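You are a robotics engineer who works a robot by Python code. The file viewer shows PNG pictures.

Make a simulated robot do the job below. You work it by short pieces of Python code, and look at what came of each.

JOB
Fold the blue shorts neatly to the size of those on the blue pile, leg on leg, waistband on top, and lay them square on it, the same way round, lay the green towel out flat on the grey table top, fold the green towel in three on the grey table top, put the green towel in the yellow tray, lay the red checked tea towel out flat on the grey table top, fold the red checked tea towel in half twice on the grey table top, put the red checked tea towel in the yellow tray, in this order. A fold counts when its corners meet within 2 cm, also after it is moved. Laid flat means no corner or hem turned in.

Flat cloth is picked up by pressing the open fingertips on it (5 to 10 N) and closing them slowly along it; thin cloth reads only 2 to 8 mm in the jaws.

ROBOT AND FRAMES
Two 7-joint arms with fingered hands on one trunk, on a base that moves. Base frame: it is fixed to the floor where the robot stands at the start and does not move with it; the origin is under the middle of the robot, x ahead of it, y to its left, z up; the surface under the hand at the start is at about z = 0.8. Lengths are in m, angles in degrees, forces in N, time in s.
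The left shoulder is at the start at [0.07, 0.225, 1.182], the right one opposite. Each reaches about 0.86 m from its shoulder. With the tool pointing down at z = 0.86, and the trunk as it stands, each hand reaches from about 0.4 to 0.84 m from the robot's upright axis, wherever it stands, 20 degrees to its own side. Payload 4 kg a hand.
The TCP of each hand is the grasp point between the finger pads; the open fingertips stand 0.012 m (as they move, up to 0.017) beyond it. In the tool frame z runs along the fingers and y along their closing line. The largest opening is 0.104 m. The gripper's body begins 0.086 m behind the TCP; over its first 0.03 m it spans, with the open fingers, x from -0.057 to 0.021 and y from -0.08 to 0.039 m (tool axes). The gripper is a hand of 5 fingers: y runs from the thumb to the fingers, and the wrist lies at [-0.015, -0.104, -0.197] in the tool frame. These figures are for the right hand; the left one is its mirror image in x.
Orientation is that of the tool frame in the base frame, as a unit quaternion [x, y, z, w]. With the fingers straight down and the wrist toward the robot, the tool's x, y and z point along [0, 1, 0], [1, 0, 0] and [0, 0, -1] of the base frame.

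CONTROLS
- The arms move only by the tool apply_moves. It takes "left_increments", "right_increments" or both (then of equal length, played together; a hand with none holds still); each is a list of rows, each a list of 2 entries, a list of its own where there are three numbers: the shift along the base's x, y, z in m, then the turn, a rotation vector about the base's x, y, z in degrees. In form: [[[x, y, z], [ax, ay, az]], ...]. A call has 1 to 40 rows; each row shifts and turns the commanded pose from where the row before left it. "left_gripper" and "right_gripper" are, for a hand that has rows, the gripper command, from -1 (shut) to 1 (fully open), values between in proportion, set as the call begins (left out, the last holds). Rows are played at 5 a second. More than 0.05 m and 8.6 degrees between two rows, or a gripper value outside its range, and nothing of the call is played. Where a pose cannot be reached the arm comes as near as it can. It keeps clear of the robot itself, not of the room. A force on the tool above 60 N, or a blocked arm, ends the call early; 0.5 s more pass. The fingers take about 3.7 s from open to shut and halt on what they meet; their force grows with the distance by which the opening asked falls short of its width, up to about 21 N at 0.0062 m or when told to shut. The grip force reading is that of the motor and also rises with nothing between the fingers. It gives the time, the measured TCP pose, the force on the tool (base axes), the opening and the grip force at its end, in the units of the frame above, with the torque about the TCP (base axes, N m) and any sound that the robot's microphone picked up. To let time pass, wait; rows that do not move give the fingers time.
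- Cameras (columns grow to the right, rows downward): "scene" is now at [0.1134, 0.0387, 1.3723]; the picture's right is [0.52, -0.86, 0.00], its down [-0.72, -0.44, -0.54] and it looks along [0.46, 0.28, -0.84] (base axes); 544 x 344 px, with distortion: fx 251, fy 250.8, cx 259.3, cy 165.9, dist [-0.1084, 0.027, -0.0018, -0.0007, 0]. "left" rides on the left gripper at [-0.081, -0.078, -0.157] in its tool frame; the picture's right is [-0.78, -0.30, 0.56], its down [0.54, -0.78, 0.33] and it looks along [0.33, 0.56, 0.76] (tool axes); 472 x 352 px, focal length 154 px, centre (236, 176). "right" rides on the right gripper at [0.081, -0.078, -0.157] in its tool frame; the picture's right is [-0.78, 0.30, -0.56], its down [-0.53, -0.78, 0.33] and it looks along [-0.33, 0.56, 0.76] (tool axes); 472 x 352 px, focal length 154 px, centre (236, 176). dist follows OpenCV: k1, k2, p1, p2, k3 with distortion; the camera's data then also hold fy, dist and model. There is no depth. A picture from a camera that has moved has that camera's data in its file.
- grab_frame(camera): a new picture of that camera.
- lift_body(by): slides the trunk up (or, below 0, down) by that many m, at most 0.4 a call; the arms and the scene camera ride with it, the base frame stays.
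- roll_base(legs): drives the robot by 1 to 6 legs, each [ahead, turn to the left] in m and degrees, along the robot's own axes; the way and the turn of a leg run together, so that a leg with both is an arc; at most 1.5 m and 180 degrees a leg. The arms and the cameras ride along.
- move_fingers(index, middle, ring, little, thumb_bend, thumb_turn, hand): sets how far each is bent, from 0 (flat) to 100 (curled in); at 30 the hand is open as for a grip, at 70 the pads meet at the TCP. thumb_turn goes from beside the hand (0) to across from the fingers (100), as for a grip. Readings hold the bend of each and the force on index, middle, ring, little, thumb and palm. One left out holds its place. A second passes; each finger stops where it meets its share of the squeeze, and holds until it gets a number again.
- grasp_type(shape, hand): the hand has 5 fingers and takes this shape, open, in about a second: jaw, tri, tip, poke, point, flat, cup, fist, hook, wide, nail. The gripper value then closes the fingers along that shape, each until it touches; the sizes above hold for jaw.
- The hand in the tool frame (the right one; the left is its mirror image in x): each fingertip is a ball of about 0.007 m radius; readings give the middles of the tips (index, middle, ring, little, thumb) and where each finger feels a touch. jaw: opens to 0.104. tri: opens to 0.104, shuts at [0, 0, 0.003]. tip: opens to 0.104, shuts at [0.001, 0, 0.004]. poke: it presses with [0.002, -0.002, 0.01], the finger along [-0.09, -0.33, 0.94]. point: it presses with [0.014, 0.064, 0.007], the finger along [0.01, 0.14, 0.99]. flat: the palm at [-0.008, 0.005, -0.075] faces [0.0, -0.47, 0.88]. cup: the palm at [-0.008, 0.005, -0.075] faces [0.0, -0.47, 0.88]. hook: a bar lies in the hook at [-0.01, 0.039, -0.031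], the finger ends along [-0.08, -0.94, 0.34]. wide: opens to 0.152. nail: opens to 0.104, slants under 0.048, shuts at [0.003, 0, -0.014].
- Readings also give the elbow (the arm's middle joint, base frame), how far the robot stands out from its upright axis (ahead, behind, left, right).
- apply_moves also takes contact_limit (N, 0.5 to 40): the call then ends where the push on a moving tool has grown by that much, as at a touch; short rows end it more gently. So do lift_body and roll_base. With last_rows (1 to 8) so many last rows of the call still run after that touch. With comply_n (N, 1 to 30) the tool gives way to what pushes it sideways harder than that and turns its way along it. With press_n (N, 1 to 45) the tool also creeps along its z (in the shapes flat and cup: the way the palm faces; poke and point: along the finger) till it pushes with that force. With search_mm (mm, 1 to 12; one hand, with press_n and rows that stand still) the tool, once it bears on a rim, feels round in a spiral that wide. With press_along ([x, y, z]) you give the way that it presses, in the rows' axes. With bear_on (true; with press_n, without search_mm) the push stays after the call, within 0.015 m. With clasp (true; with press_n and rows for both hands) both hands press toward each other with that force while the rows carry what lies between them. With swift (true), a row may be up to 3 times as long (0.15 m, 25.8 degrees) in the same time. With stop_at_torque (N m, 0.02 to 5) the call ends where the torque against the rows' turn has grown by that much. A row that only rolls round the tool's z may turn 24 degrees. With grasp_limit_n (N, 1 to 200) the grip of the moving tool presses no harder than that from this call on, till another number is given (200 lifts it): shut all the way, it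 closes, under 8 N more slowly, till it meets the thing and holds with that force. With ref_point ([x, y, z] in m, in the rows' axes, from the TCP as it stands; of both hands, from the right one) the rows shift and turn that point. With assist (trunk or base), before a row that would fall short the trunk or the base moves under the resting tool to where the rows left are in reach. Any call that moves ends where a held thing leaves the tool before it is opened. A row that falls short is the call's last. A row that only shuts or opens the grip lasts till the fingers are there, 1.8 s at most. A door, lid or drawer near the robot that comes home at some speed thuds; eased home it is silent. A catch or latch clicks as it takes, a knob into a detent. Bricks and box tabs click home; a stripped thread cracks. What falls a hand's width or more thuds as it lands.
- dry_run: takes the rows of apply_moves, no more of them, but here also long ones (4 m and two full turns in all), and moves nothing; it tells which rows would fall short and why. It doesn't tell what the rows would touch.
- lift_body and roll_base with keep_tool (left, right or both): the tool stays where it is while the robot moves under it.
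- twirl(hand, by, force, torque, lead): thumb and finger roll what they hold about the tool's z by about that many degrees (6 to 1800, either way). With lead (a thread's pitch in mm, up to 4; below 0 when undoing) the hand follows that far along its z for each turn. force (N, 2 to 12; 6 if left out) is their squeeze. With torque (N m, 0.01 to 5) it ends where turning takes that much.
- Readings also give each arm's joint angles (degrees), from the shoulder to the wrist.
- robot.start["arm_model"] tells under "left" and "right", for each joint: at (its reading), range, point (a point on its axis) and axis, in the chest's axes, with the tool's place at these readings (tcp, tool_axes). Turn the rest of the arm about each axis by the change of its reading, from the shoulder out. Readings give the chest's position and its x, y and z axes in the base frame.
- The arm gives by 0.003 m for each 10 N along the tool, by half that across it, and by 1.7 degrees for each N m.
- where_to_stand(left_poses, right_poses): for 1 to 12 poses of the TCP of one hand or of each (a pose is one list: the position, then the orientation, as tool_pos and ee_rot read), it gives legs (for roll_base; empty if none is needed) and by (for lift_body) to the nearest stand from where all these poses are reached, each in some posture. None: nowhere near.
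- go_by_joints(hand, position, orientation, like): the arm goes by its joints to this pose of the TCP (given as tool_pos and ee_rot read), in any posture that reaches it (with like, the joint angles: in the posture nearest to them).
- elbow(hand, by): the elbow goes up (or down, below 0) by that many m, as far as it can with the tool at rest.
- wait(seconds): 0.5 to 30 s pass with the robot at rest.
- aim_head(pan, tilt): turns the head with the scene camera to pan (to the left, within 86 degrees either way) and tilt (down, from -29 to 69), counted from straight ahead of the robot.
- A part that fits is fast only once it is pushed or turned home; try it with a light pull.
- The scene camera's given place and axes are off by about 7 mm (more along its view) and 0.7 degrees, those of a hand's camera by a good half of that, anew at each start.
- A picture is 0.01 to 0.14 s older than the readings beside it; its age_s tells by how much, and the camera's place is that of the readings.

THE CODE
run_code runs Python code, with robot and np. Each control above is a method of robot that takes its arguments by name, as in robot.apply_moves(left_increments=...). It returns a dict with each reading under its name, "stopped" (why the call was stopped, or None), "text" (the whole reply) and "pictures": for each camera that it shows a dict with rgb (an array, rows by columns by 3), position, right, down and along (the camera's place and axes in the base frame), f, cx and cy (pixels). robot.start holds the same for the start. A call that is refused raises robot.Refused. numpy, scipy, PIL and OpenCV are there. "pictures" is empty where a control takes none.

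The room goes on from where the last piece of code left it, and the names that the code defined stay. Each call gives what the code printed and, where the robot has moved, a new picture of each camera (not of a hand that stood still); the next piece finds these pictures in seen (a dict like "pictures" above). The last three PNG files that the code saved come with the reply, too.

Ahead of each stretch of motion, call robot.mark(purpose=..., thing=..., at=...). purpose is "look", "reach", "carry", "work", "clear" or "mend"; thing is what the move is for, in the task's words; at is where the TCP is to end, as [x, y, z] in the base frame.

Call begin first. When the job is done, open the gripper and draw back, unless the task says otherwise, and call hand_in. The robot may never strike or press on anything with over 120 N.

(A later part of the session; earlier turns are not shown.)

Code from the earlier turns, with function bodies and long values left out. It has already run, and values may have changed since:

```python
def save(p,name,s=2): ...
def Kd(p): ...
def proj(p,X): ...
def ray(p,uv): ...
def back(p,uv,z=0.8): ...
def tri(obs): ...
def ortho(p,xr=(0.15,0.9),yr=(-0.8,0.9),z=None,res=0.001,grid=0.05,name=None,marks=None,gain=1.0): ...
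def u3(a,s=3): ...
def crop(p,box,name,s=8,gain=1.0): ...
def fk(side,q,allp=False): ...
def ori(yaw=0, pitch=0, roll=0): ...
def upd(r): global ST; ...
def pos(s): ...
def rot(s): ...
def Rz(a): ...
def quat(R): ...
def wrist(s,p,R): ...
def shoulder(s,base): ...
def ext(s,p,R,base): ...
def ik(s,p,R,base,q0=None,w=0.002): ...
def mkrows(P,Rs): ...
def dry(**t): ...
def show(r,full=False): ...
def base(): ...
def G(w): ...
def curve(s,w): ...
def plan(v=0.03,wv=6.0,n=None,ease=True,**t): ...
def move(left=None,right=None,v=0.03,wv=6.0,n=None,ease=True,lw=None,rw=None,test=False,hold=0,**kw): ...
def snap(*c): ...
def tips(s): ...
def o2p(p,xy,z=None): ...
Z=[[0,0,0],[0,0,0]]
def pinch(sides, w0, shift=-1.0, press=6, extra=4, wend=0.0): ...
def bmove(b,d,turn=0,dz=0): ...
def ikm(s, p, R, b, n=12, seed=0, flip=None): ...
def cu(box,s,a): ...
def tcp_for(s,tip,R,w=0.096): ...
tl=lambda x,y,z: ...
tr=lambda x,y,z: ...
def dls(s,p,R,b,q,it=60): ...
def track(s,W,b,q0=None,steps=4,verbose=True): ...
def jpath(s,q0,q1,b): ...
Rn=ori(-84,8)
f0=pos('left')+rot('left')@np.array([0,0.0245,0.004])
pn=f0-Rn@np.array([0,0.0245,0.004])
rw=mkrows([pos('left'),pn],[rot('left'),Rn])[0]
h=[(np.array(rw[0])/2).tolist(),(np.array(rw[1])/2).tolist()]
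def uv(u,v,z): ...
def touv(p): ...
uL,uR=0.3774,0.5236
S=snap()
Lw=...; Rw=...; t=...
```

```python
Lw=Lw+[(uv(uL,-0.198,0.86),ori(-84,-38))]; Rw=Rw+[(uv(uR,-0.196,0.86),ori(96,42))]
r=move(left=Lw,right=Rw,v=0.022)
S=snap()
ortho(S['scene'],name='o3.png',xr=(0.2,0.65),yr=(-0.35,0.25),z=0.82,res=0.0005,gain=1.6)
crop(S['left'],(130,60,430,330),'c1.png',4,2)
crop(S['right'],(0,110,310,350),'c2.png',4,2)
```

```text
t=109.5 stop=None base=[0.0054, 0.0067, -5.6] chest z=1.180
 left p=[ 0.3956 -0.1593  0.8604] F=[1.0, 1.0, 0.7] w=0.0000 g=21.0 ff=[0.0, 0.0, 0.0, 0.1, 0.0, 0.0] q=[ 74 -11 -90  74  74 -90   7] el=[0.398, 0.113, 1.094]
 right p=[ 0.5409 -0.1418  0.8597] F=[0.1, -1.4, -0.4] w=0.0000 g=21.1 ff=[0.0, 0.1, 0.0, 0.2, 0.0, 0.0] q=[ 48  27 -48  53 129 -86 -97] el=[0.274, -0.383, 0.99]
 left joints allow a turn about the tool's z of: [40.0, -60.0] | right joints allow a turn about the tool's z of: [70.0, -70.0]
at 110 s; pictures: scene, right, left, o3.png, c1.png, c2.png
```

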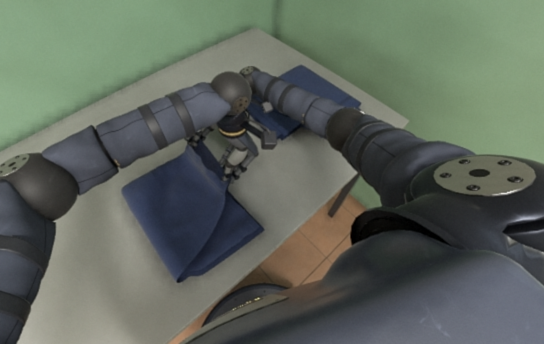

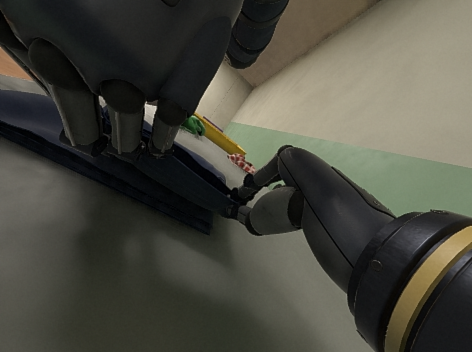

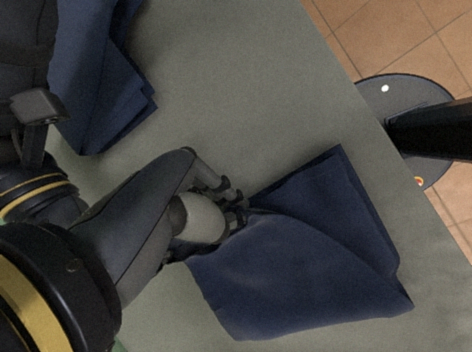

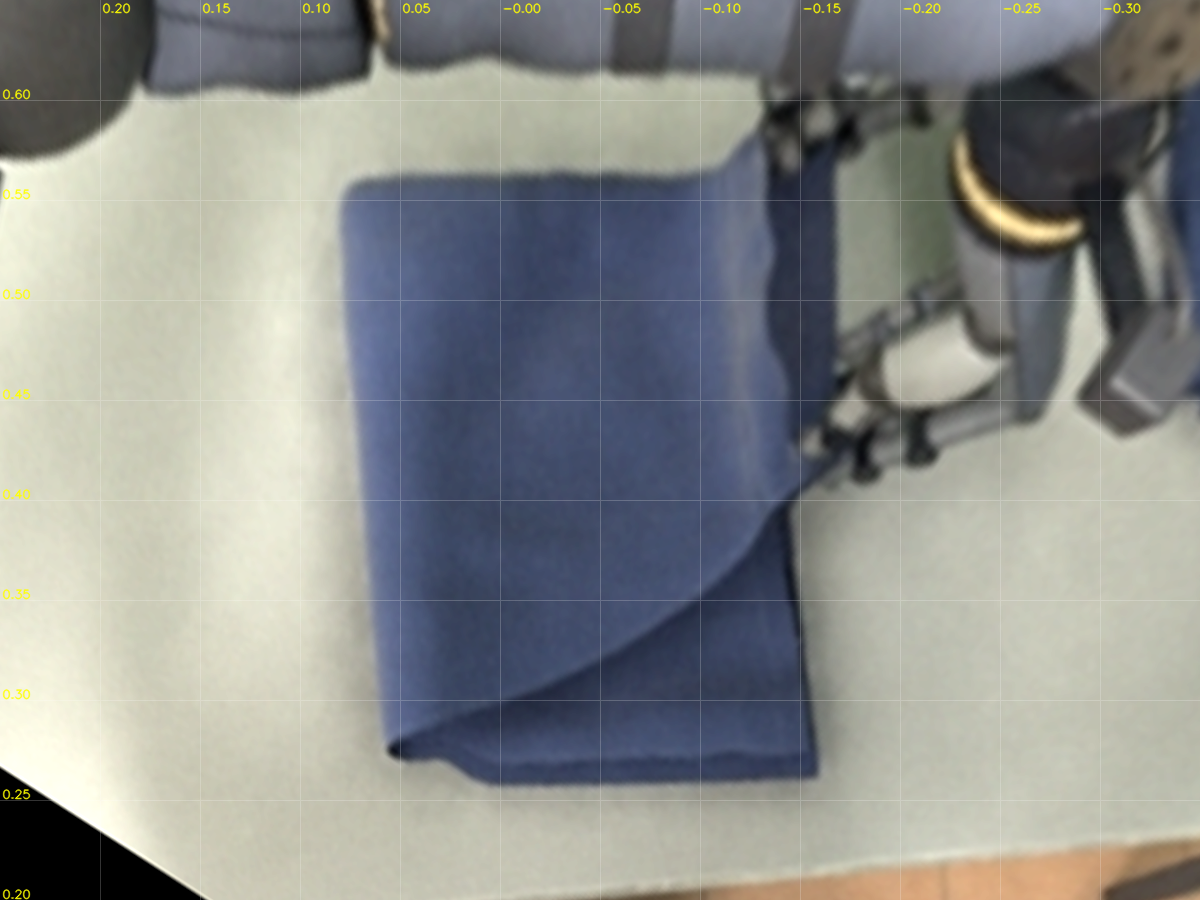

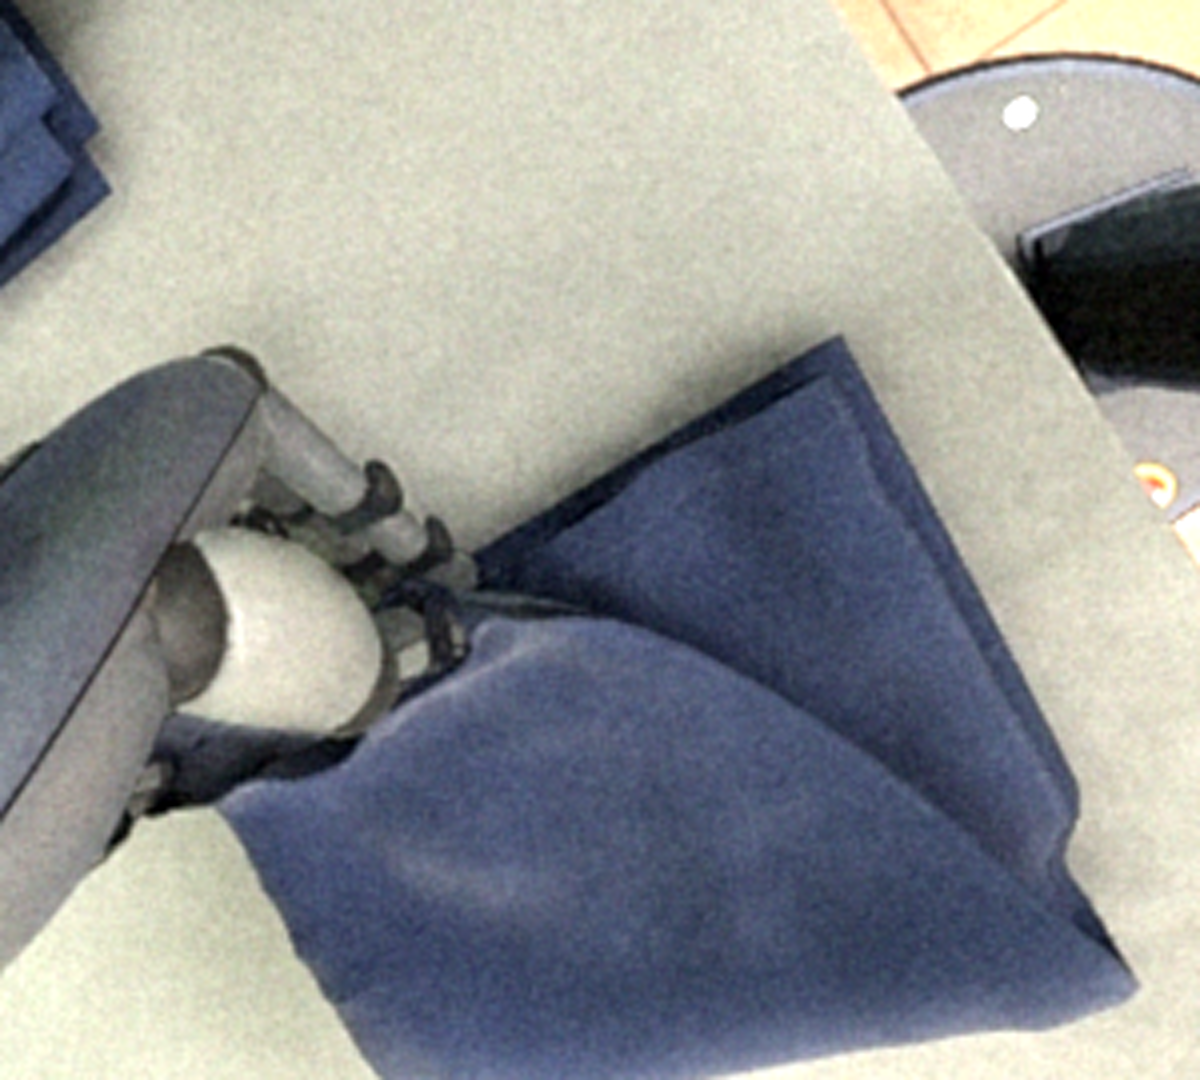

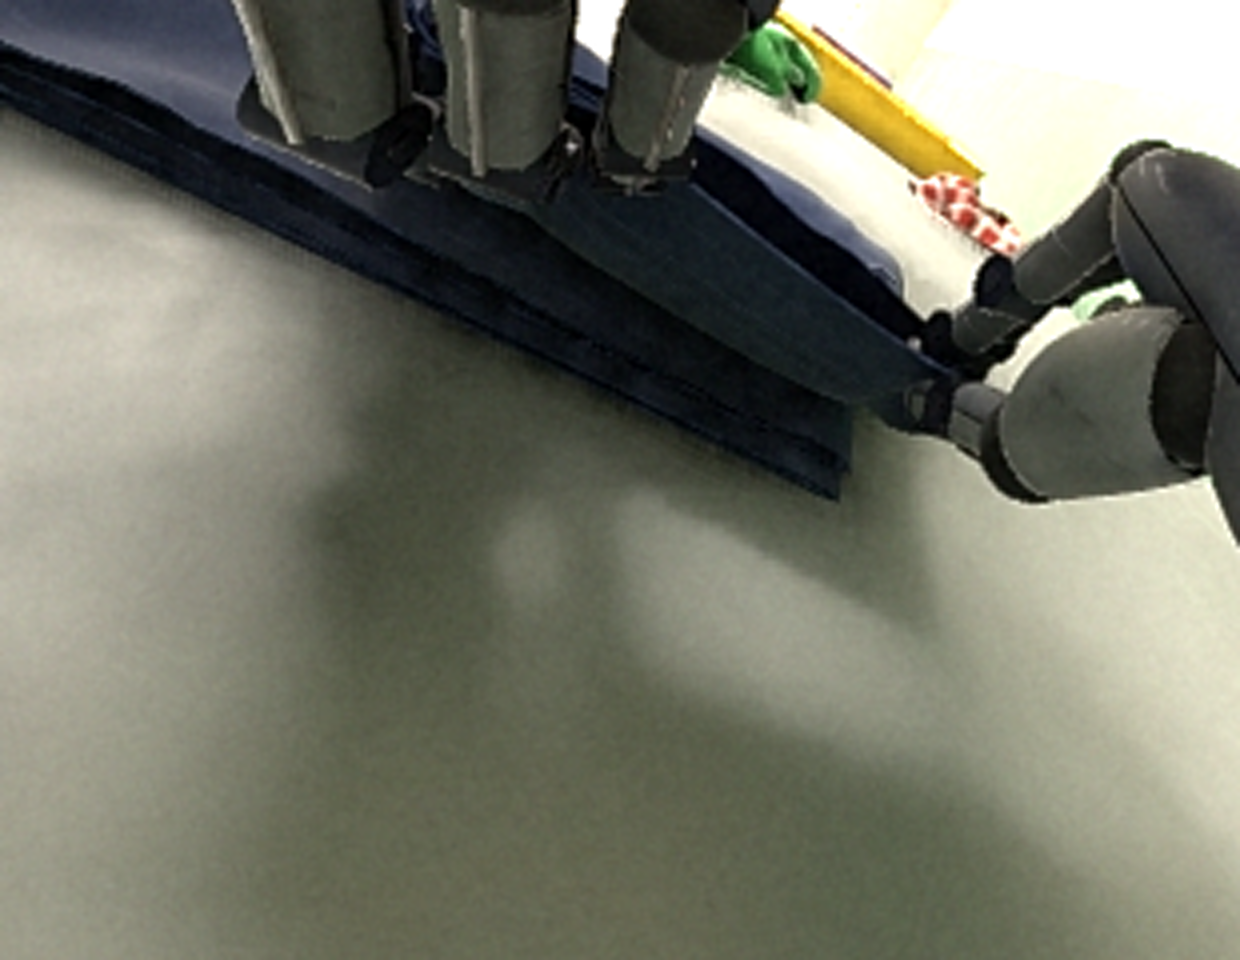

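```python
Lw=[(uv(uL,-0.226,0.838),ori(-84,-43))]; Rw=[(uv(uR,-0.222,0.838),ori(96,43))]
t=move(left=Lw,right=Rw,v=0.012,test=True)
if 'every row' in t:
    r=move(left=Lw,right=Rw,v=0.012)
    S=snap()
    ortho(S['scene'],name='o3.png',xr=(0.2,0.65),yr=(-0.35,0.25),z=0.82,res=0.0005,gain=1.6)
    crop(S['left'],(130,60,430,350),'c1.png',3,2)
```

```text
5 rows: every row is in reach
t=111.3 stop=None base=[0.0054, 0.0067, -5.6] chest z=1.180
 left p=[ 0.3981 -0.1863  0.8373] F=[2.1, 0.5, -0.1] w=0.0000 g=20.8 ff=[0.0, 0.0, 0.1, 0.0, 0.0, 0.0] q=[ 72 -20 -92  58  74 -90   1] el=[0.373, 0.062, 1.088]
 right p=[ 0.5434 -0.1675  0.8387] F=[-0.7, -1.0, 0.4] w=0.0000 g=21.9 ff=[0.0, 0.0, 0.0, 0.1, 0.0, 0.0] q=[  49   26  -47   44  129  -91 -103] el=[0.28, -0.376, 0.991]
 left joints allow a turn about the tool's z of: [0.0, -10.0] | right joints allow a turn about the tool's z of: [80.0, -30.0]
at 111 s; pictures: scene, right, left, o3.png, c1.png
```

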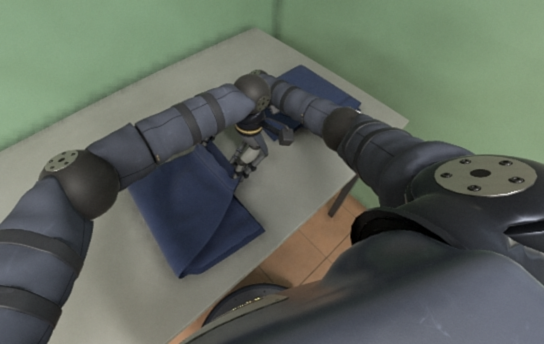

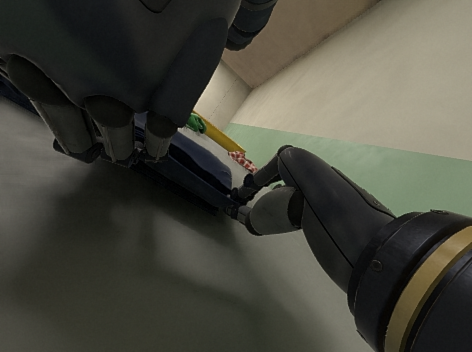

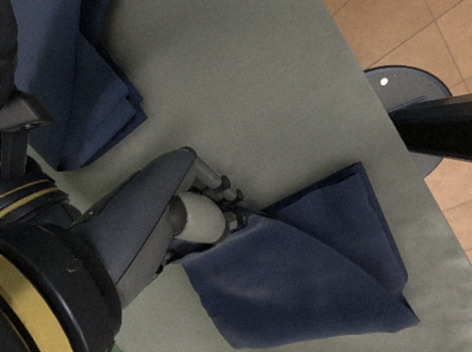

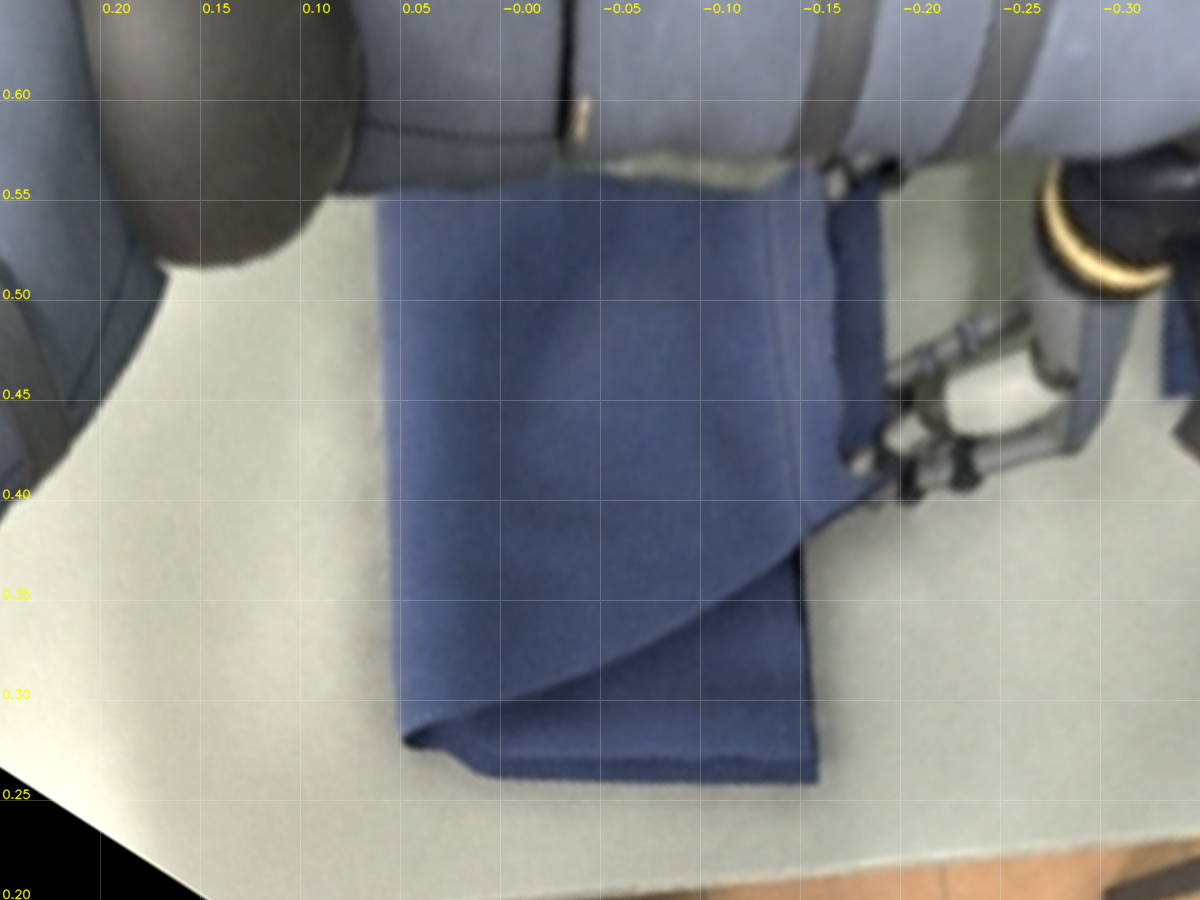

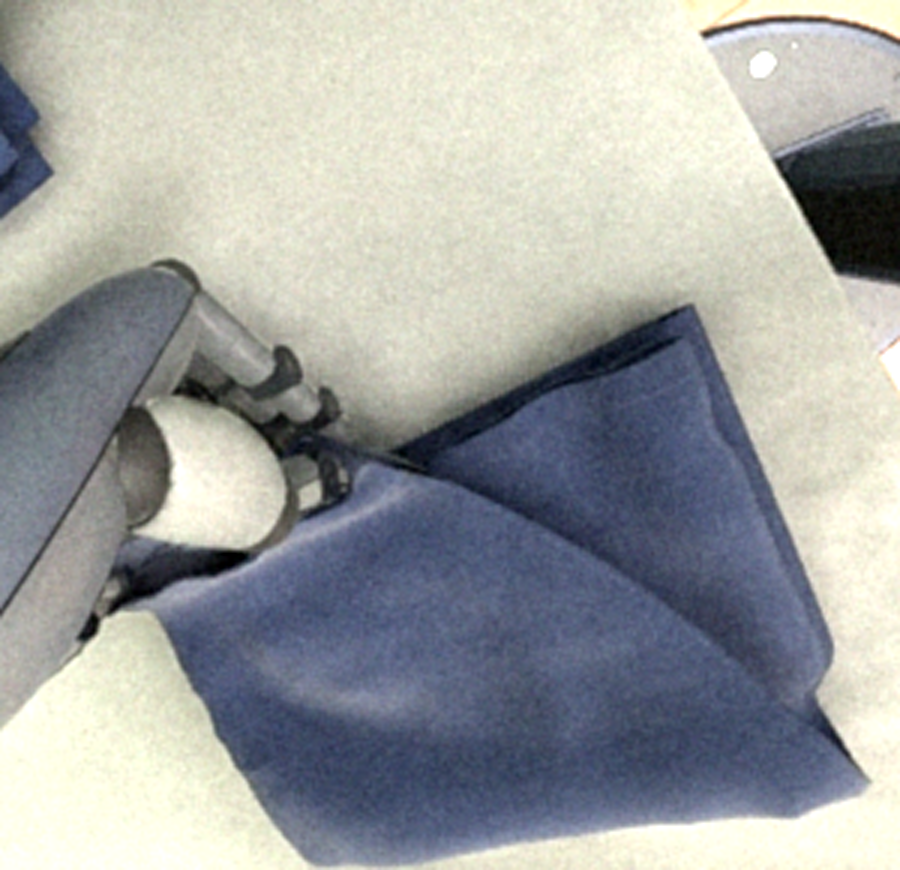

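```python
Lw=[(uv(uL+0.003,-0.252,0.833),ori(-84,-34))]; Rw=[(uv(uR+0.002,-0.237,0.835),ori(96,40))]
Lw2=[(uv(uL+0.003,-0.275,0.838),ori(-84,-26)),(uv(uL,-0.295,0.87),ori(-80,-15)),(uv(uL-0.02,-0.28,0.94),ori(-65,0))]
Rw2=[(uv(uR+0.002,-0.262,0.840),ori(96,33)),(uv(uR+0.002,-0.285,0.872),ori(94,22)),(uv(uR+0.01,-0.29,0.95),ori(85,10))]
t=move(left=Lw+Lw2,right=Rw+Rw2,v=0.012,test=True)
if 'every row' in t:
    r=move(left=Lw,right=Rw,v=0.012,wv=4)
    robot.mark(purpose='clear',thing='blue shorts',at=list(Rw2[-1][0]))
    r=show(robot.apply_moves(left_increments=[Z]*3,right_increments=[Z]*3,left_gripper=G(0.022),right_gripper=G(0.022)))
    r=move(left=Lw2,right=Rw2,v=0.015,wv=5)
    S=snap()
    ortho(S['scene'],name='o3.png',xr=(0.2,0.65),yr=(-0.35,0.25),z=0.82,res=0.0005,gain=1.6)
    crop(S['left'],(130,60,472,350),'c1.png',3,2)
    crop(S['right'],(0,60,340,350),'c2.png',3,2)
```

```text
17 rows: every row is in reach
t=112.8 stop=None base=[0.0054, 0.0067, -5.6] chest z=1.180
 left p=[ 0.4049 -0.2117  0.8338] F=[0.3, 1.4, 0.6] w=0.0000 g=20.9 ff=[0.1, 0.0, 0.1, 0.0, 0.0, 0.1] q=[ 71 -18 -90  60  72 -83   1] el=[0.376, 0.072, 1.082]
 right p=[ 0.5471 -0.1818  0.8348] F=[-0.5, -1.3, 0.8] w=0.0000 g=20.8 ff=[0.0, 0.0, 0.0, 0.0, 0.0, 0.1] q=[  50   26  -47   42  127  -92 -103] el=[0.283, -0.378, 0.997]
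 left joints allow a turn about the tool's z of: [10.0, -30.0] | right joints allow a turn about the tool's z of: [80.0, -20.0]
t=114.5 stop=None base=[0.0054, 0.0067, -5.6] chest z=1.180
 left p=[ 0.4048 -0.212   0.834 ] F=[0.8, 0.3, 1.0] w=0.0221 g=0.1 ff=[0.1, 0.0, 0.1, 0.0, 0.0, 0.0] q=[ 72 -18 -90  60  72 -83   1] el=[0.376, 0.072, 1.082]
 right p=[ 0.5473 -0.1822  0.8345] F=[-0.9, -1.5, 0.7] w=0.0234 g=0.2 ff=[0.1, 0.0, 0.0, 0.1, 0.0, 0.2] q=[  50   26  -47   42  127  -92 -103] el=[0.283, -0.378, 0.997]
 left joints allow a turn about the tool's z of: [10.0, -30.0] | right joints allow a turn about the tool's z of: [80.0, -20.0]
t=117.4 stop=None base=[0.0054, 0.0067, -5.6] chest z=1.181
 left p=[ 0.3839 -0.2418  0.9397] F=[1.2, 0.4, 0.2] w=0.0221 g=0.0 ff=[0.0, 0.0, 0.0, 0.0, 0.0, 0.1] q=[ 78  -2 -87  99  53 -68  44] el=[0.416, 0.162, 1.112]
 right p=[ 0.5606 -0.2337  0.9499] F=[1.1, -0.8, -0.2] w=0.0226 g=0.1 ff=[0.0, 0.0, 0.0, 0.1, 0.1, 0.0] q=[ 65  43 -57  75 111 -79 -66] el=[0.268, -0.458, 1.084]
 left joints allow a turn about the tool's z of: [100.0, -60.0] | right joints allow a turn about the tool's z of: [220.0, -110.0]
at 117 s; pictures: scene, right, left, o3.png, c1.png, c2.png
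```

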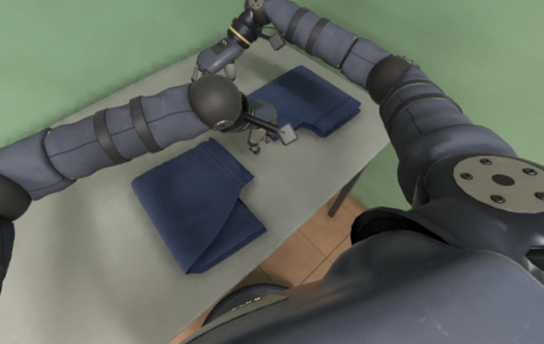

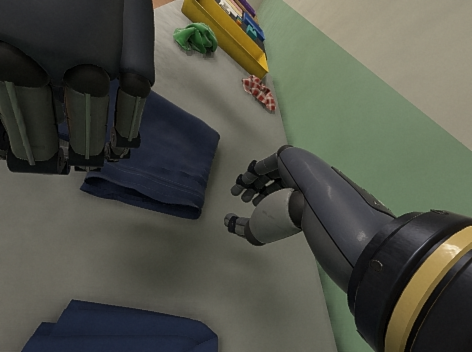

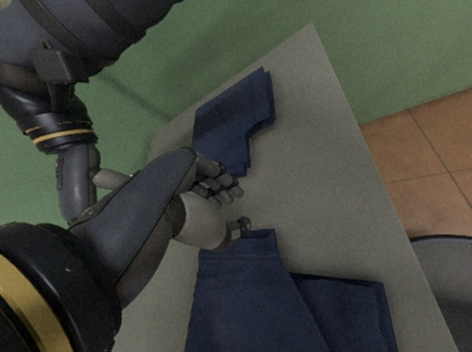

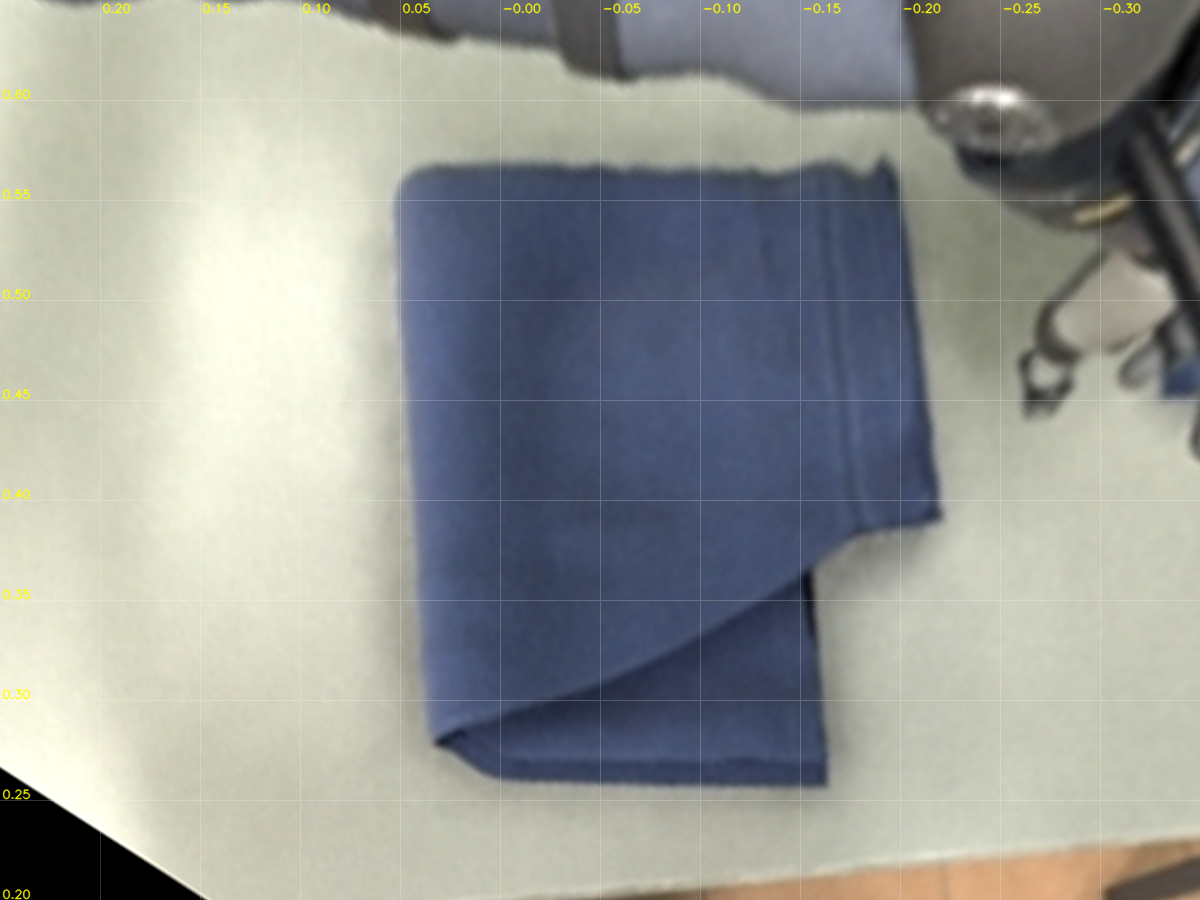

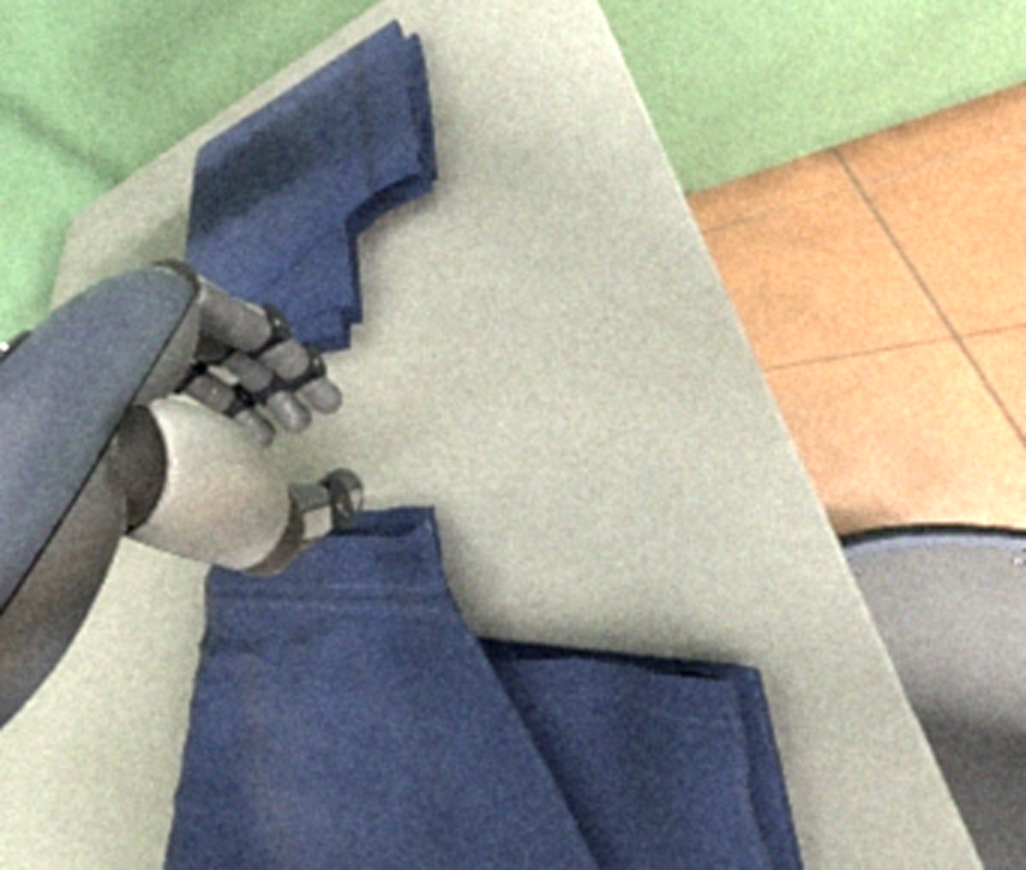

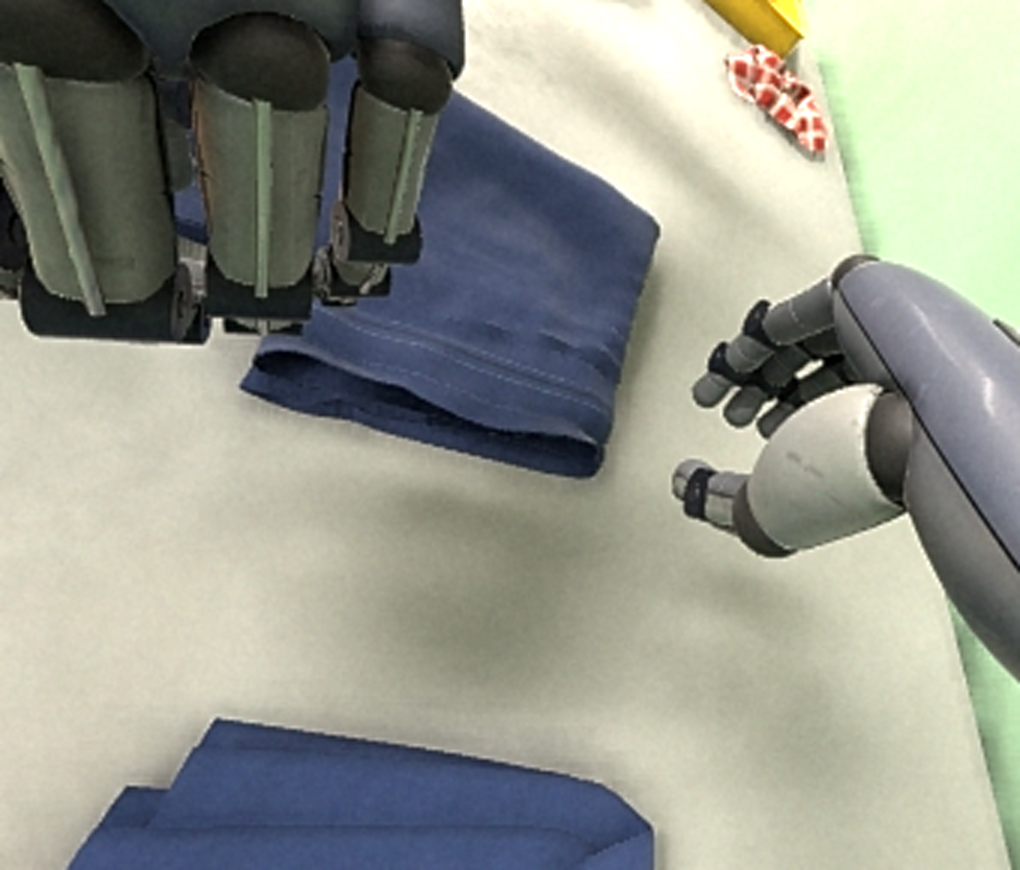

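```python
S10=dict(S)
robot.mark(purpose='reach',thing='folded blue shorts',at=[0.525,0.035,0.83])
legs=[[-0.10,85],[-0.245,0],[0.0,-34]]
b=base()
for l in legs: b=bmove(b,*l)
print(b)
r=show(robot.roll_base(legs=legs))
```

```text
(np.float64(-0.11250235778168687), np.float64(-0.2888046824815197), 45.400000000000006, 1.1812)
t=124.8 stop=None base=[-0.1142, -0.288, 44.5] chest z=1.181
 left p=[ 0.3177 -0.1608  0.9396] F=[1.2, -0.1, 0.3] w=0.0221 g=0.1 ff=[0.1, 0.0, 0.0, 0.0, 0.0, 0.0] q=[ 77  -2 -87  99  53 -68  44] el=[0.028, 0.124, 1.111]
 right p=[ 0.4251 -0.0206  0.95  ] F=[0.6, 0.6, -0.5] w=0.0226 g=0.0 ff=[0.1, 0.0, 0.0, 0.0, 0.0, 0.0] q=[ 65  43 -57  75 111 -79 -66] el=[0.408, -0.388, 1.083]
at 125 s; pictures: scene, right, left
```

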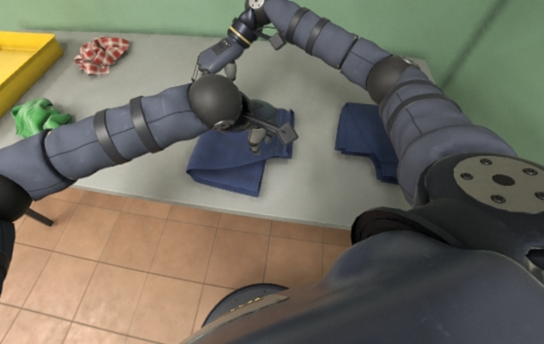

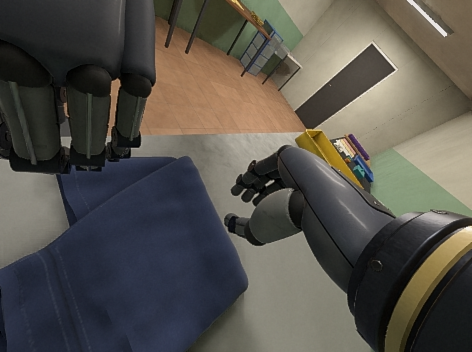

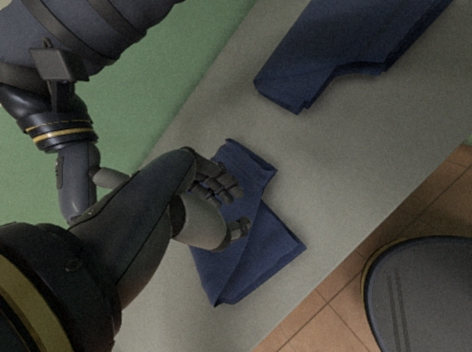

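```python
S11=snap()
ortho(S11['left'],name='o1.png',xr=(0.2,0.7),yr=(-0.65,0.15),z=0.822,res=0.0007,gain=2)
Lw=[((0.285,-0.05,0.95),ori(20,0)),((0.315,0.018,0.895),ori(78,-7))]
Rw=[((0.50,0.02,0.94),ori(112,0)),((0.525,0.034,0.895),ori(98,-7))]
t=move(left=Lw+[((0.318,0.018,0.815),None)],right=Rw+[((0.525,0.034,0.815),None)],wv=7.5,test=True)
if 'every row' in t:
    r=move(left=Lw,right=Rw,wv=7.5,lw=0.052,rw=0.052)
    S=snap()
    ortho(S['left'],name='o1.png',xr=(0.22,0.62),yr=(-0.2,0.15),z=0.82,res=0.0004,gain=2)
    ortho(S['right'],name='o2.png',xr=(0.22,0.62),yr=(-0.2,0.15),z=0.82,res=0.0004,gain=2)
```

```text
18 rows: every row is in reach
t=128.4 stop=None base=[-0.1142, -0.288, 44.5] chest z=1.182
 left p=[0.3144 0.0191 0.8948] F=[-1.4, 0.7, 0.3] w=0.0507 g=0.1 ff=[0.0, 0.0, 0.0, 0.0, 0.0, 0.0] q=[  75   -2  -86   81   46 -105  112] el=[0.027, 0.12, 1.097]
 right p=[0.5253 0.0344 0.8949] F=[0.2, 1.4, 0.1] w=0.0512 g=0.1 ff=[0.1, 0.0, 0.0, 0.0, 0.0, 0.0] q=[ 73  31 -68  54  88 -67 -37] el=[0.402, -0.314, 1.1031]
 left joints allow a turn about the tool's z of: [190.0, -60.0] | right joints allow a turn about the tool's z of: [140.0, -20.0]
at 128 s; pictures: scene, right, left, o1.png, o2.png
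```

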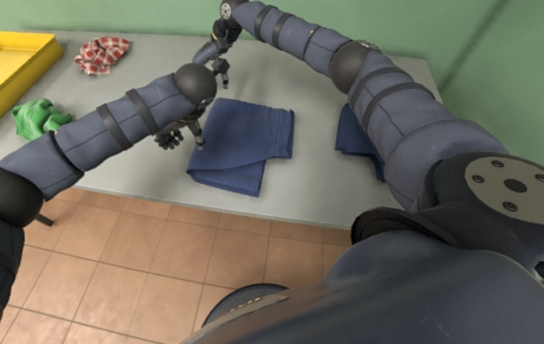

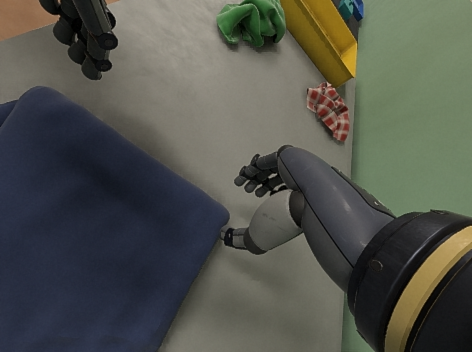

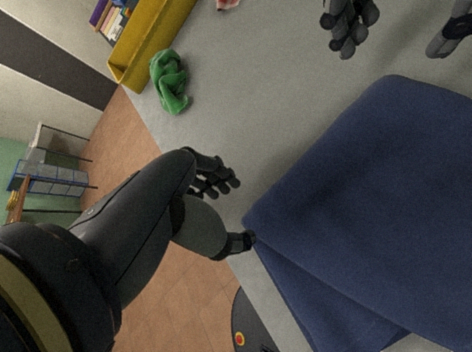

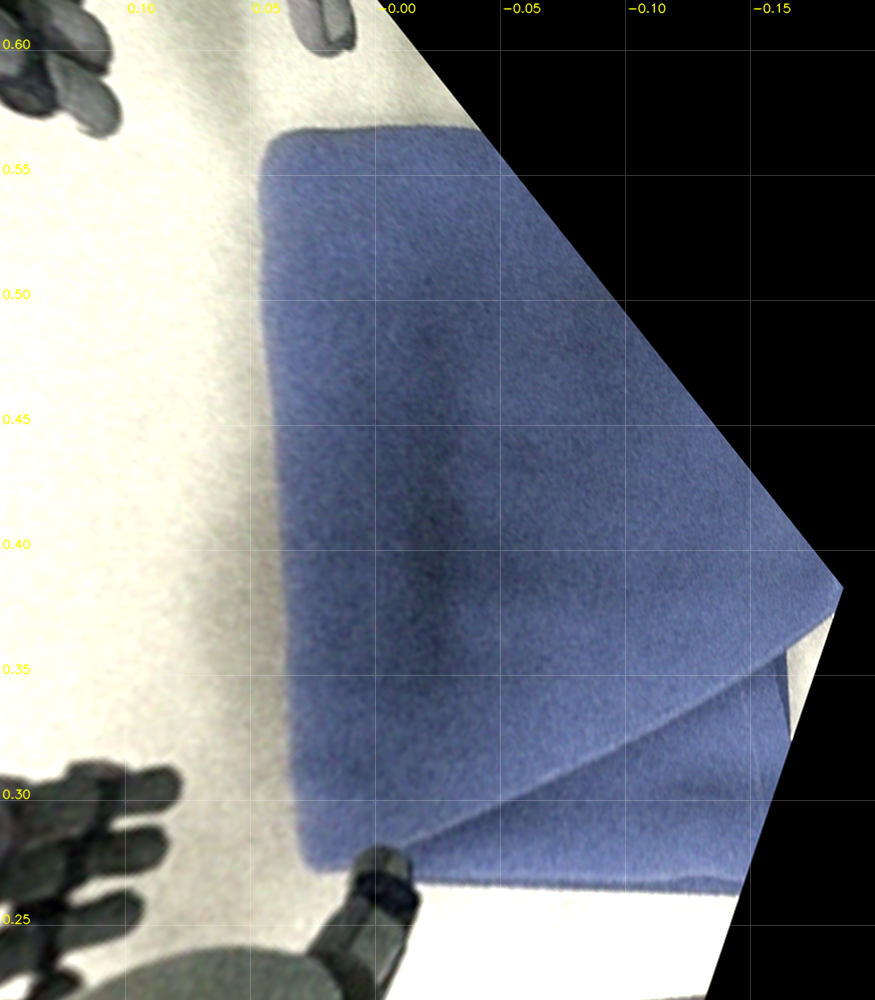

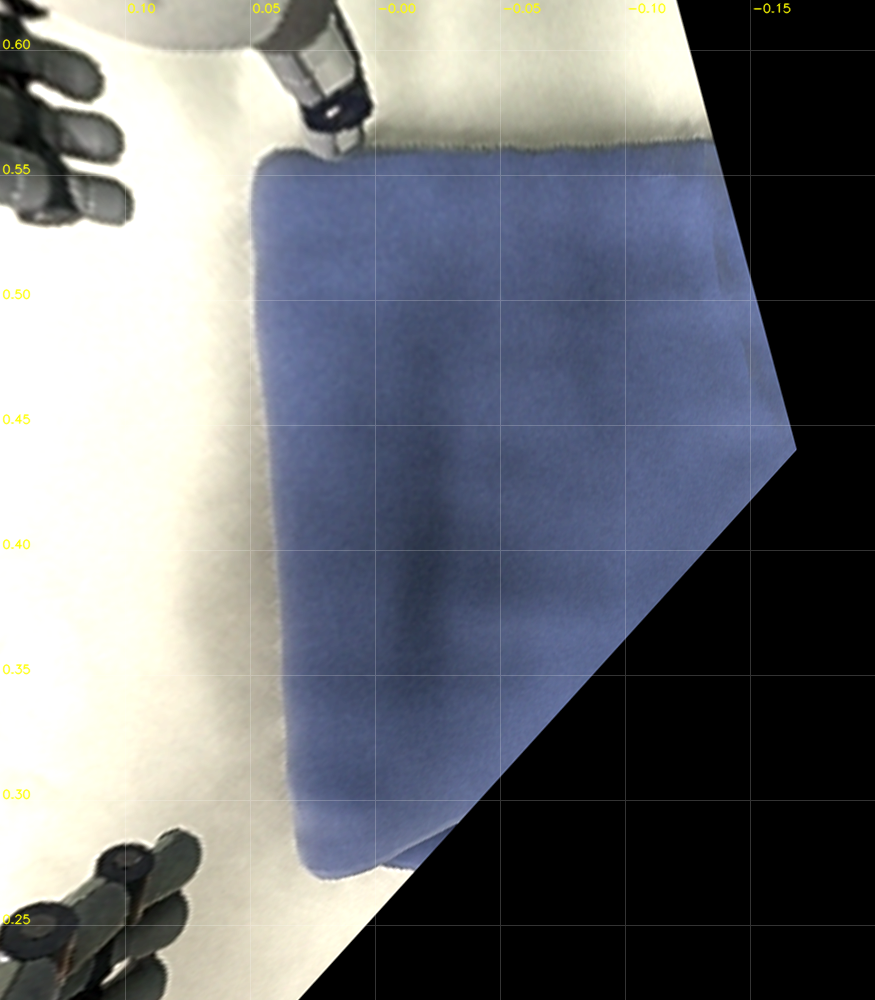

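```python
r=move(left=[((0.321,0.020,0.86),ori(80,-7)),((0.322,0.020,0.824),None)],right=[((0.527,0.033,0.86),ori(97,-7)),((0.527,0.033,0.824),None)],v=0.018)
r=show(robot.apply_moves(left_increments=[Z]*6,right_increments=[Z]*6,press_n=7))
print(tips('left'),tips('right'))
S=snap()
crop(S['left'],(170,100,380,300),'c1.png',5,2)
crop(S['right'],(100,100,310,300),'c2.png',5,2)
```

```text
t=130.0 stop=None base=[-0.1142, -0.288, 44.5] chest z=1.181
 left p=[0.3225 0.0192 0.8239] F=[-0.1, 0.8, 0.6] w=0.0507 g=0.1 ff=[0.0, 0.1, 0.0, 0.1, 0.0, 0.1] q=[ 70  -5 -92  73  44 -97 114] el=[0.03, 0.102, 1.07]
 right p=[0.5267 0.0335 0.8241] F=[-0.4, 0.3, 0.4] w=0.0512 g=0.2 ff=[0.0, 0.1, 0.0, 0.0, 0.0, 0.0] q=[ 67  28 -68  48  87 -61 -41] el=[0.389, -0.305, 1.071]
 left joints allow a turn about the tool's z of: [170.0, -40.0] | right joints allow a turn about the tool's z of: [130.0, -20.0]
t=131.5 stop=None base=[-0.1142, -0.288, 44.5] chest z=1.181
 left p=[0.3219 0.0185 0.8157] F=[0.3, 2.1, 4.7] w=0.0504 g=0.1 ff=[1.9, 0.8, 0.0, 0.0, 0.0, 0.1] q=[ 69  -5 -92  72  43 -96 114] el=[0.029, 0.1, 1.065]
 right p=[0.5267 0.0324 0.8142] F=[-1.1, 1.7, 6.0] w=0.0512 g=0.2 ff=[4.4, 0.1, 0.0, 0.0, 0.0, 0.0] q=[ 66  28 -67  47  88 -60 -43] el=[0.387, -0.305, 1.066]
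 left joints allow a turn about the tool's z of: [170.0, -40.0] | right joints allow a turn about the tool's z of: [120.0, -20.0]
[[ 0.3335  0.0497  0.8084]
 [ 0.3171  0.0521  0.8082]
 [ 0.3001  0.0556  0.811 ]
 [ 0.2875  0.0622  0.8247]
 [ 0.3169 -0.0156  0.8171]] [[ 0.5171  0.0642  0.8063]
 [ 0.5338  0.0657  0.8064]
 [ 0.5509  0.0698  0.8103]
 [ 0.5638  0.0738  0.8219]
 [ 0.5309 -0.0013  0.8146]]
at 132 s; pictures: scene, right, left, c1.png, c2.png
```

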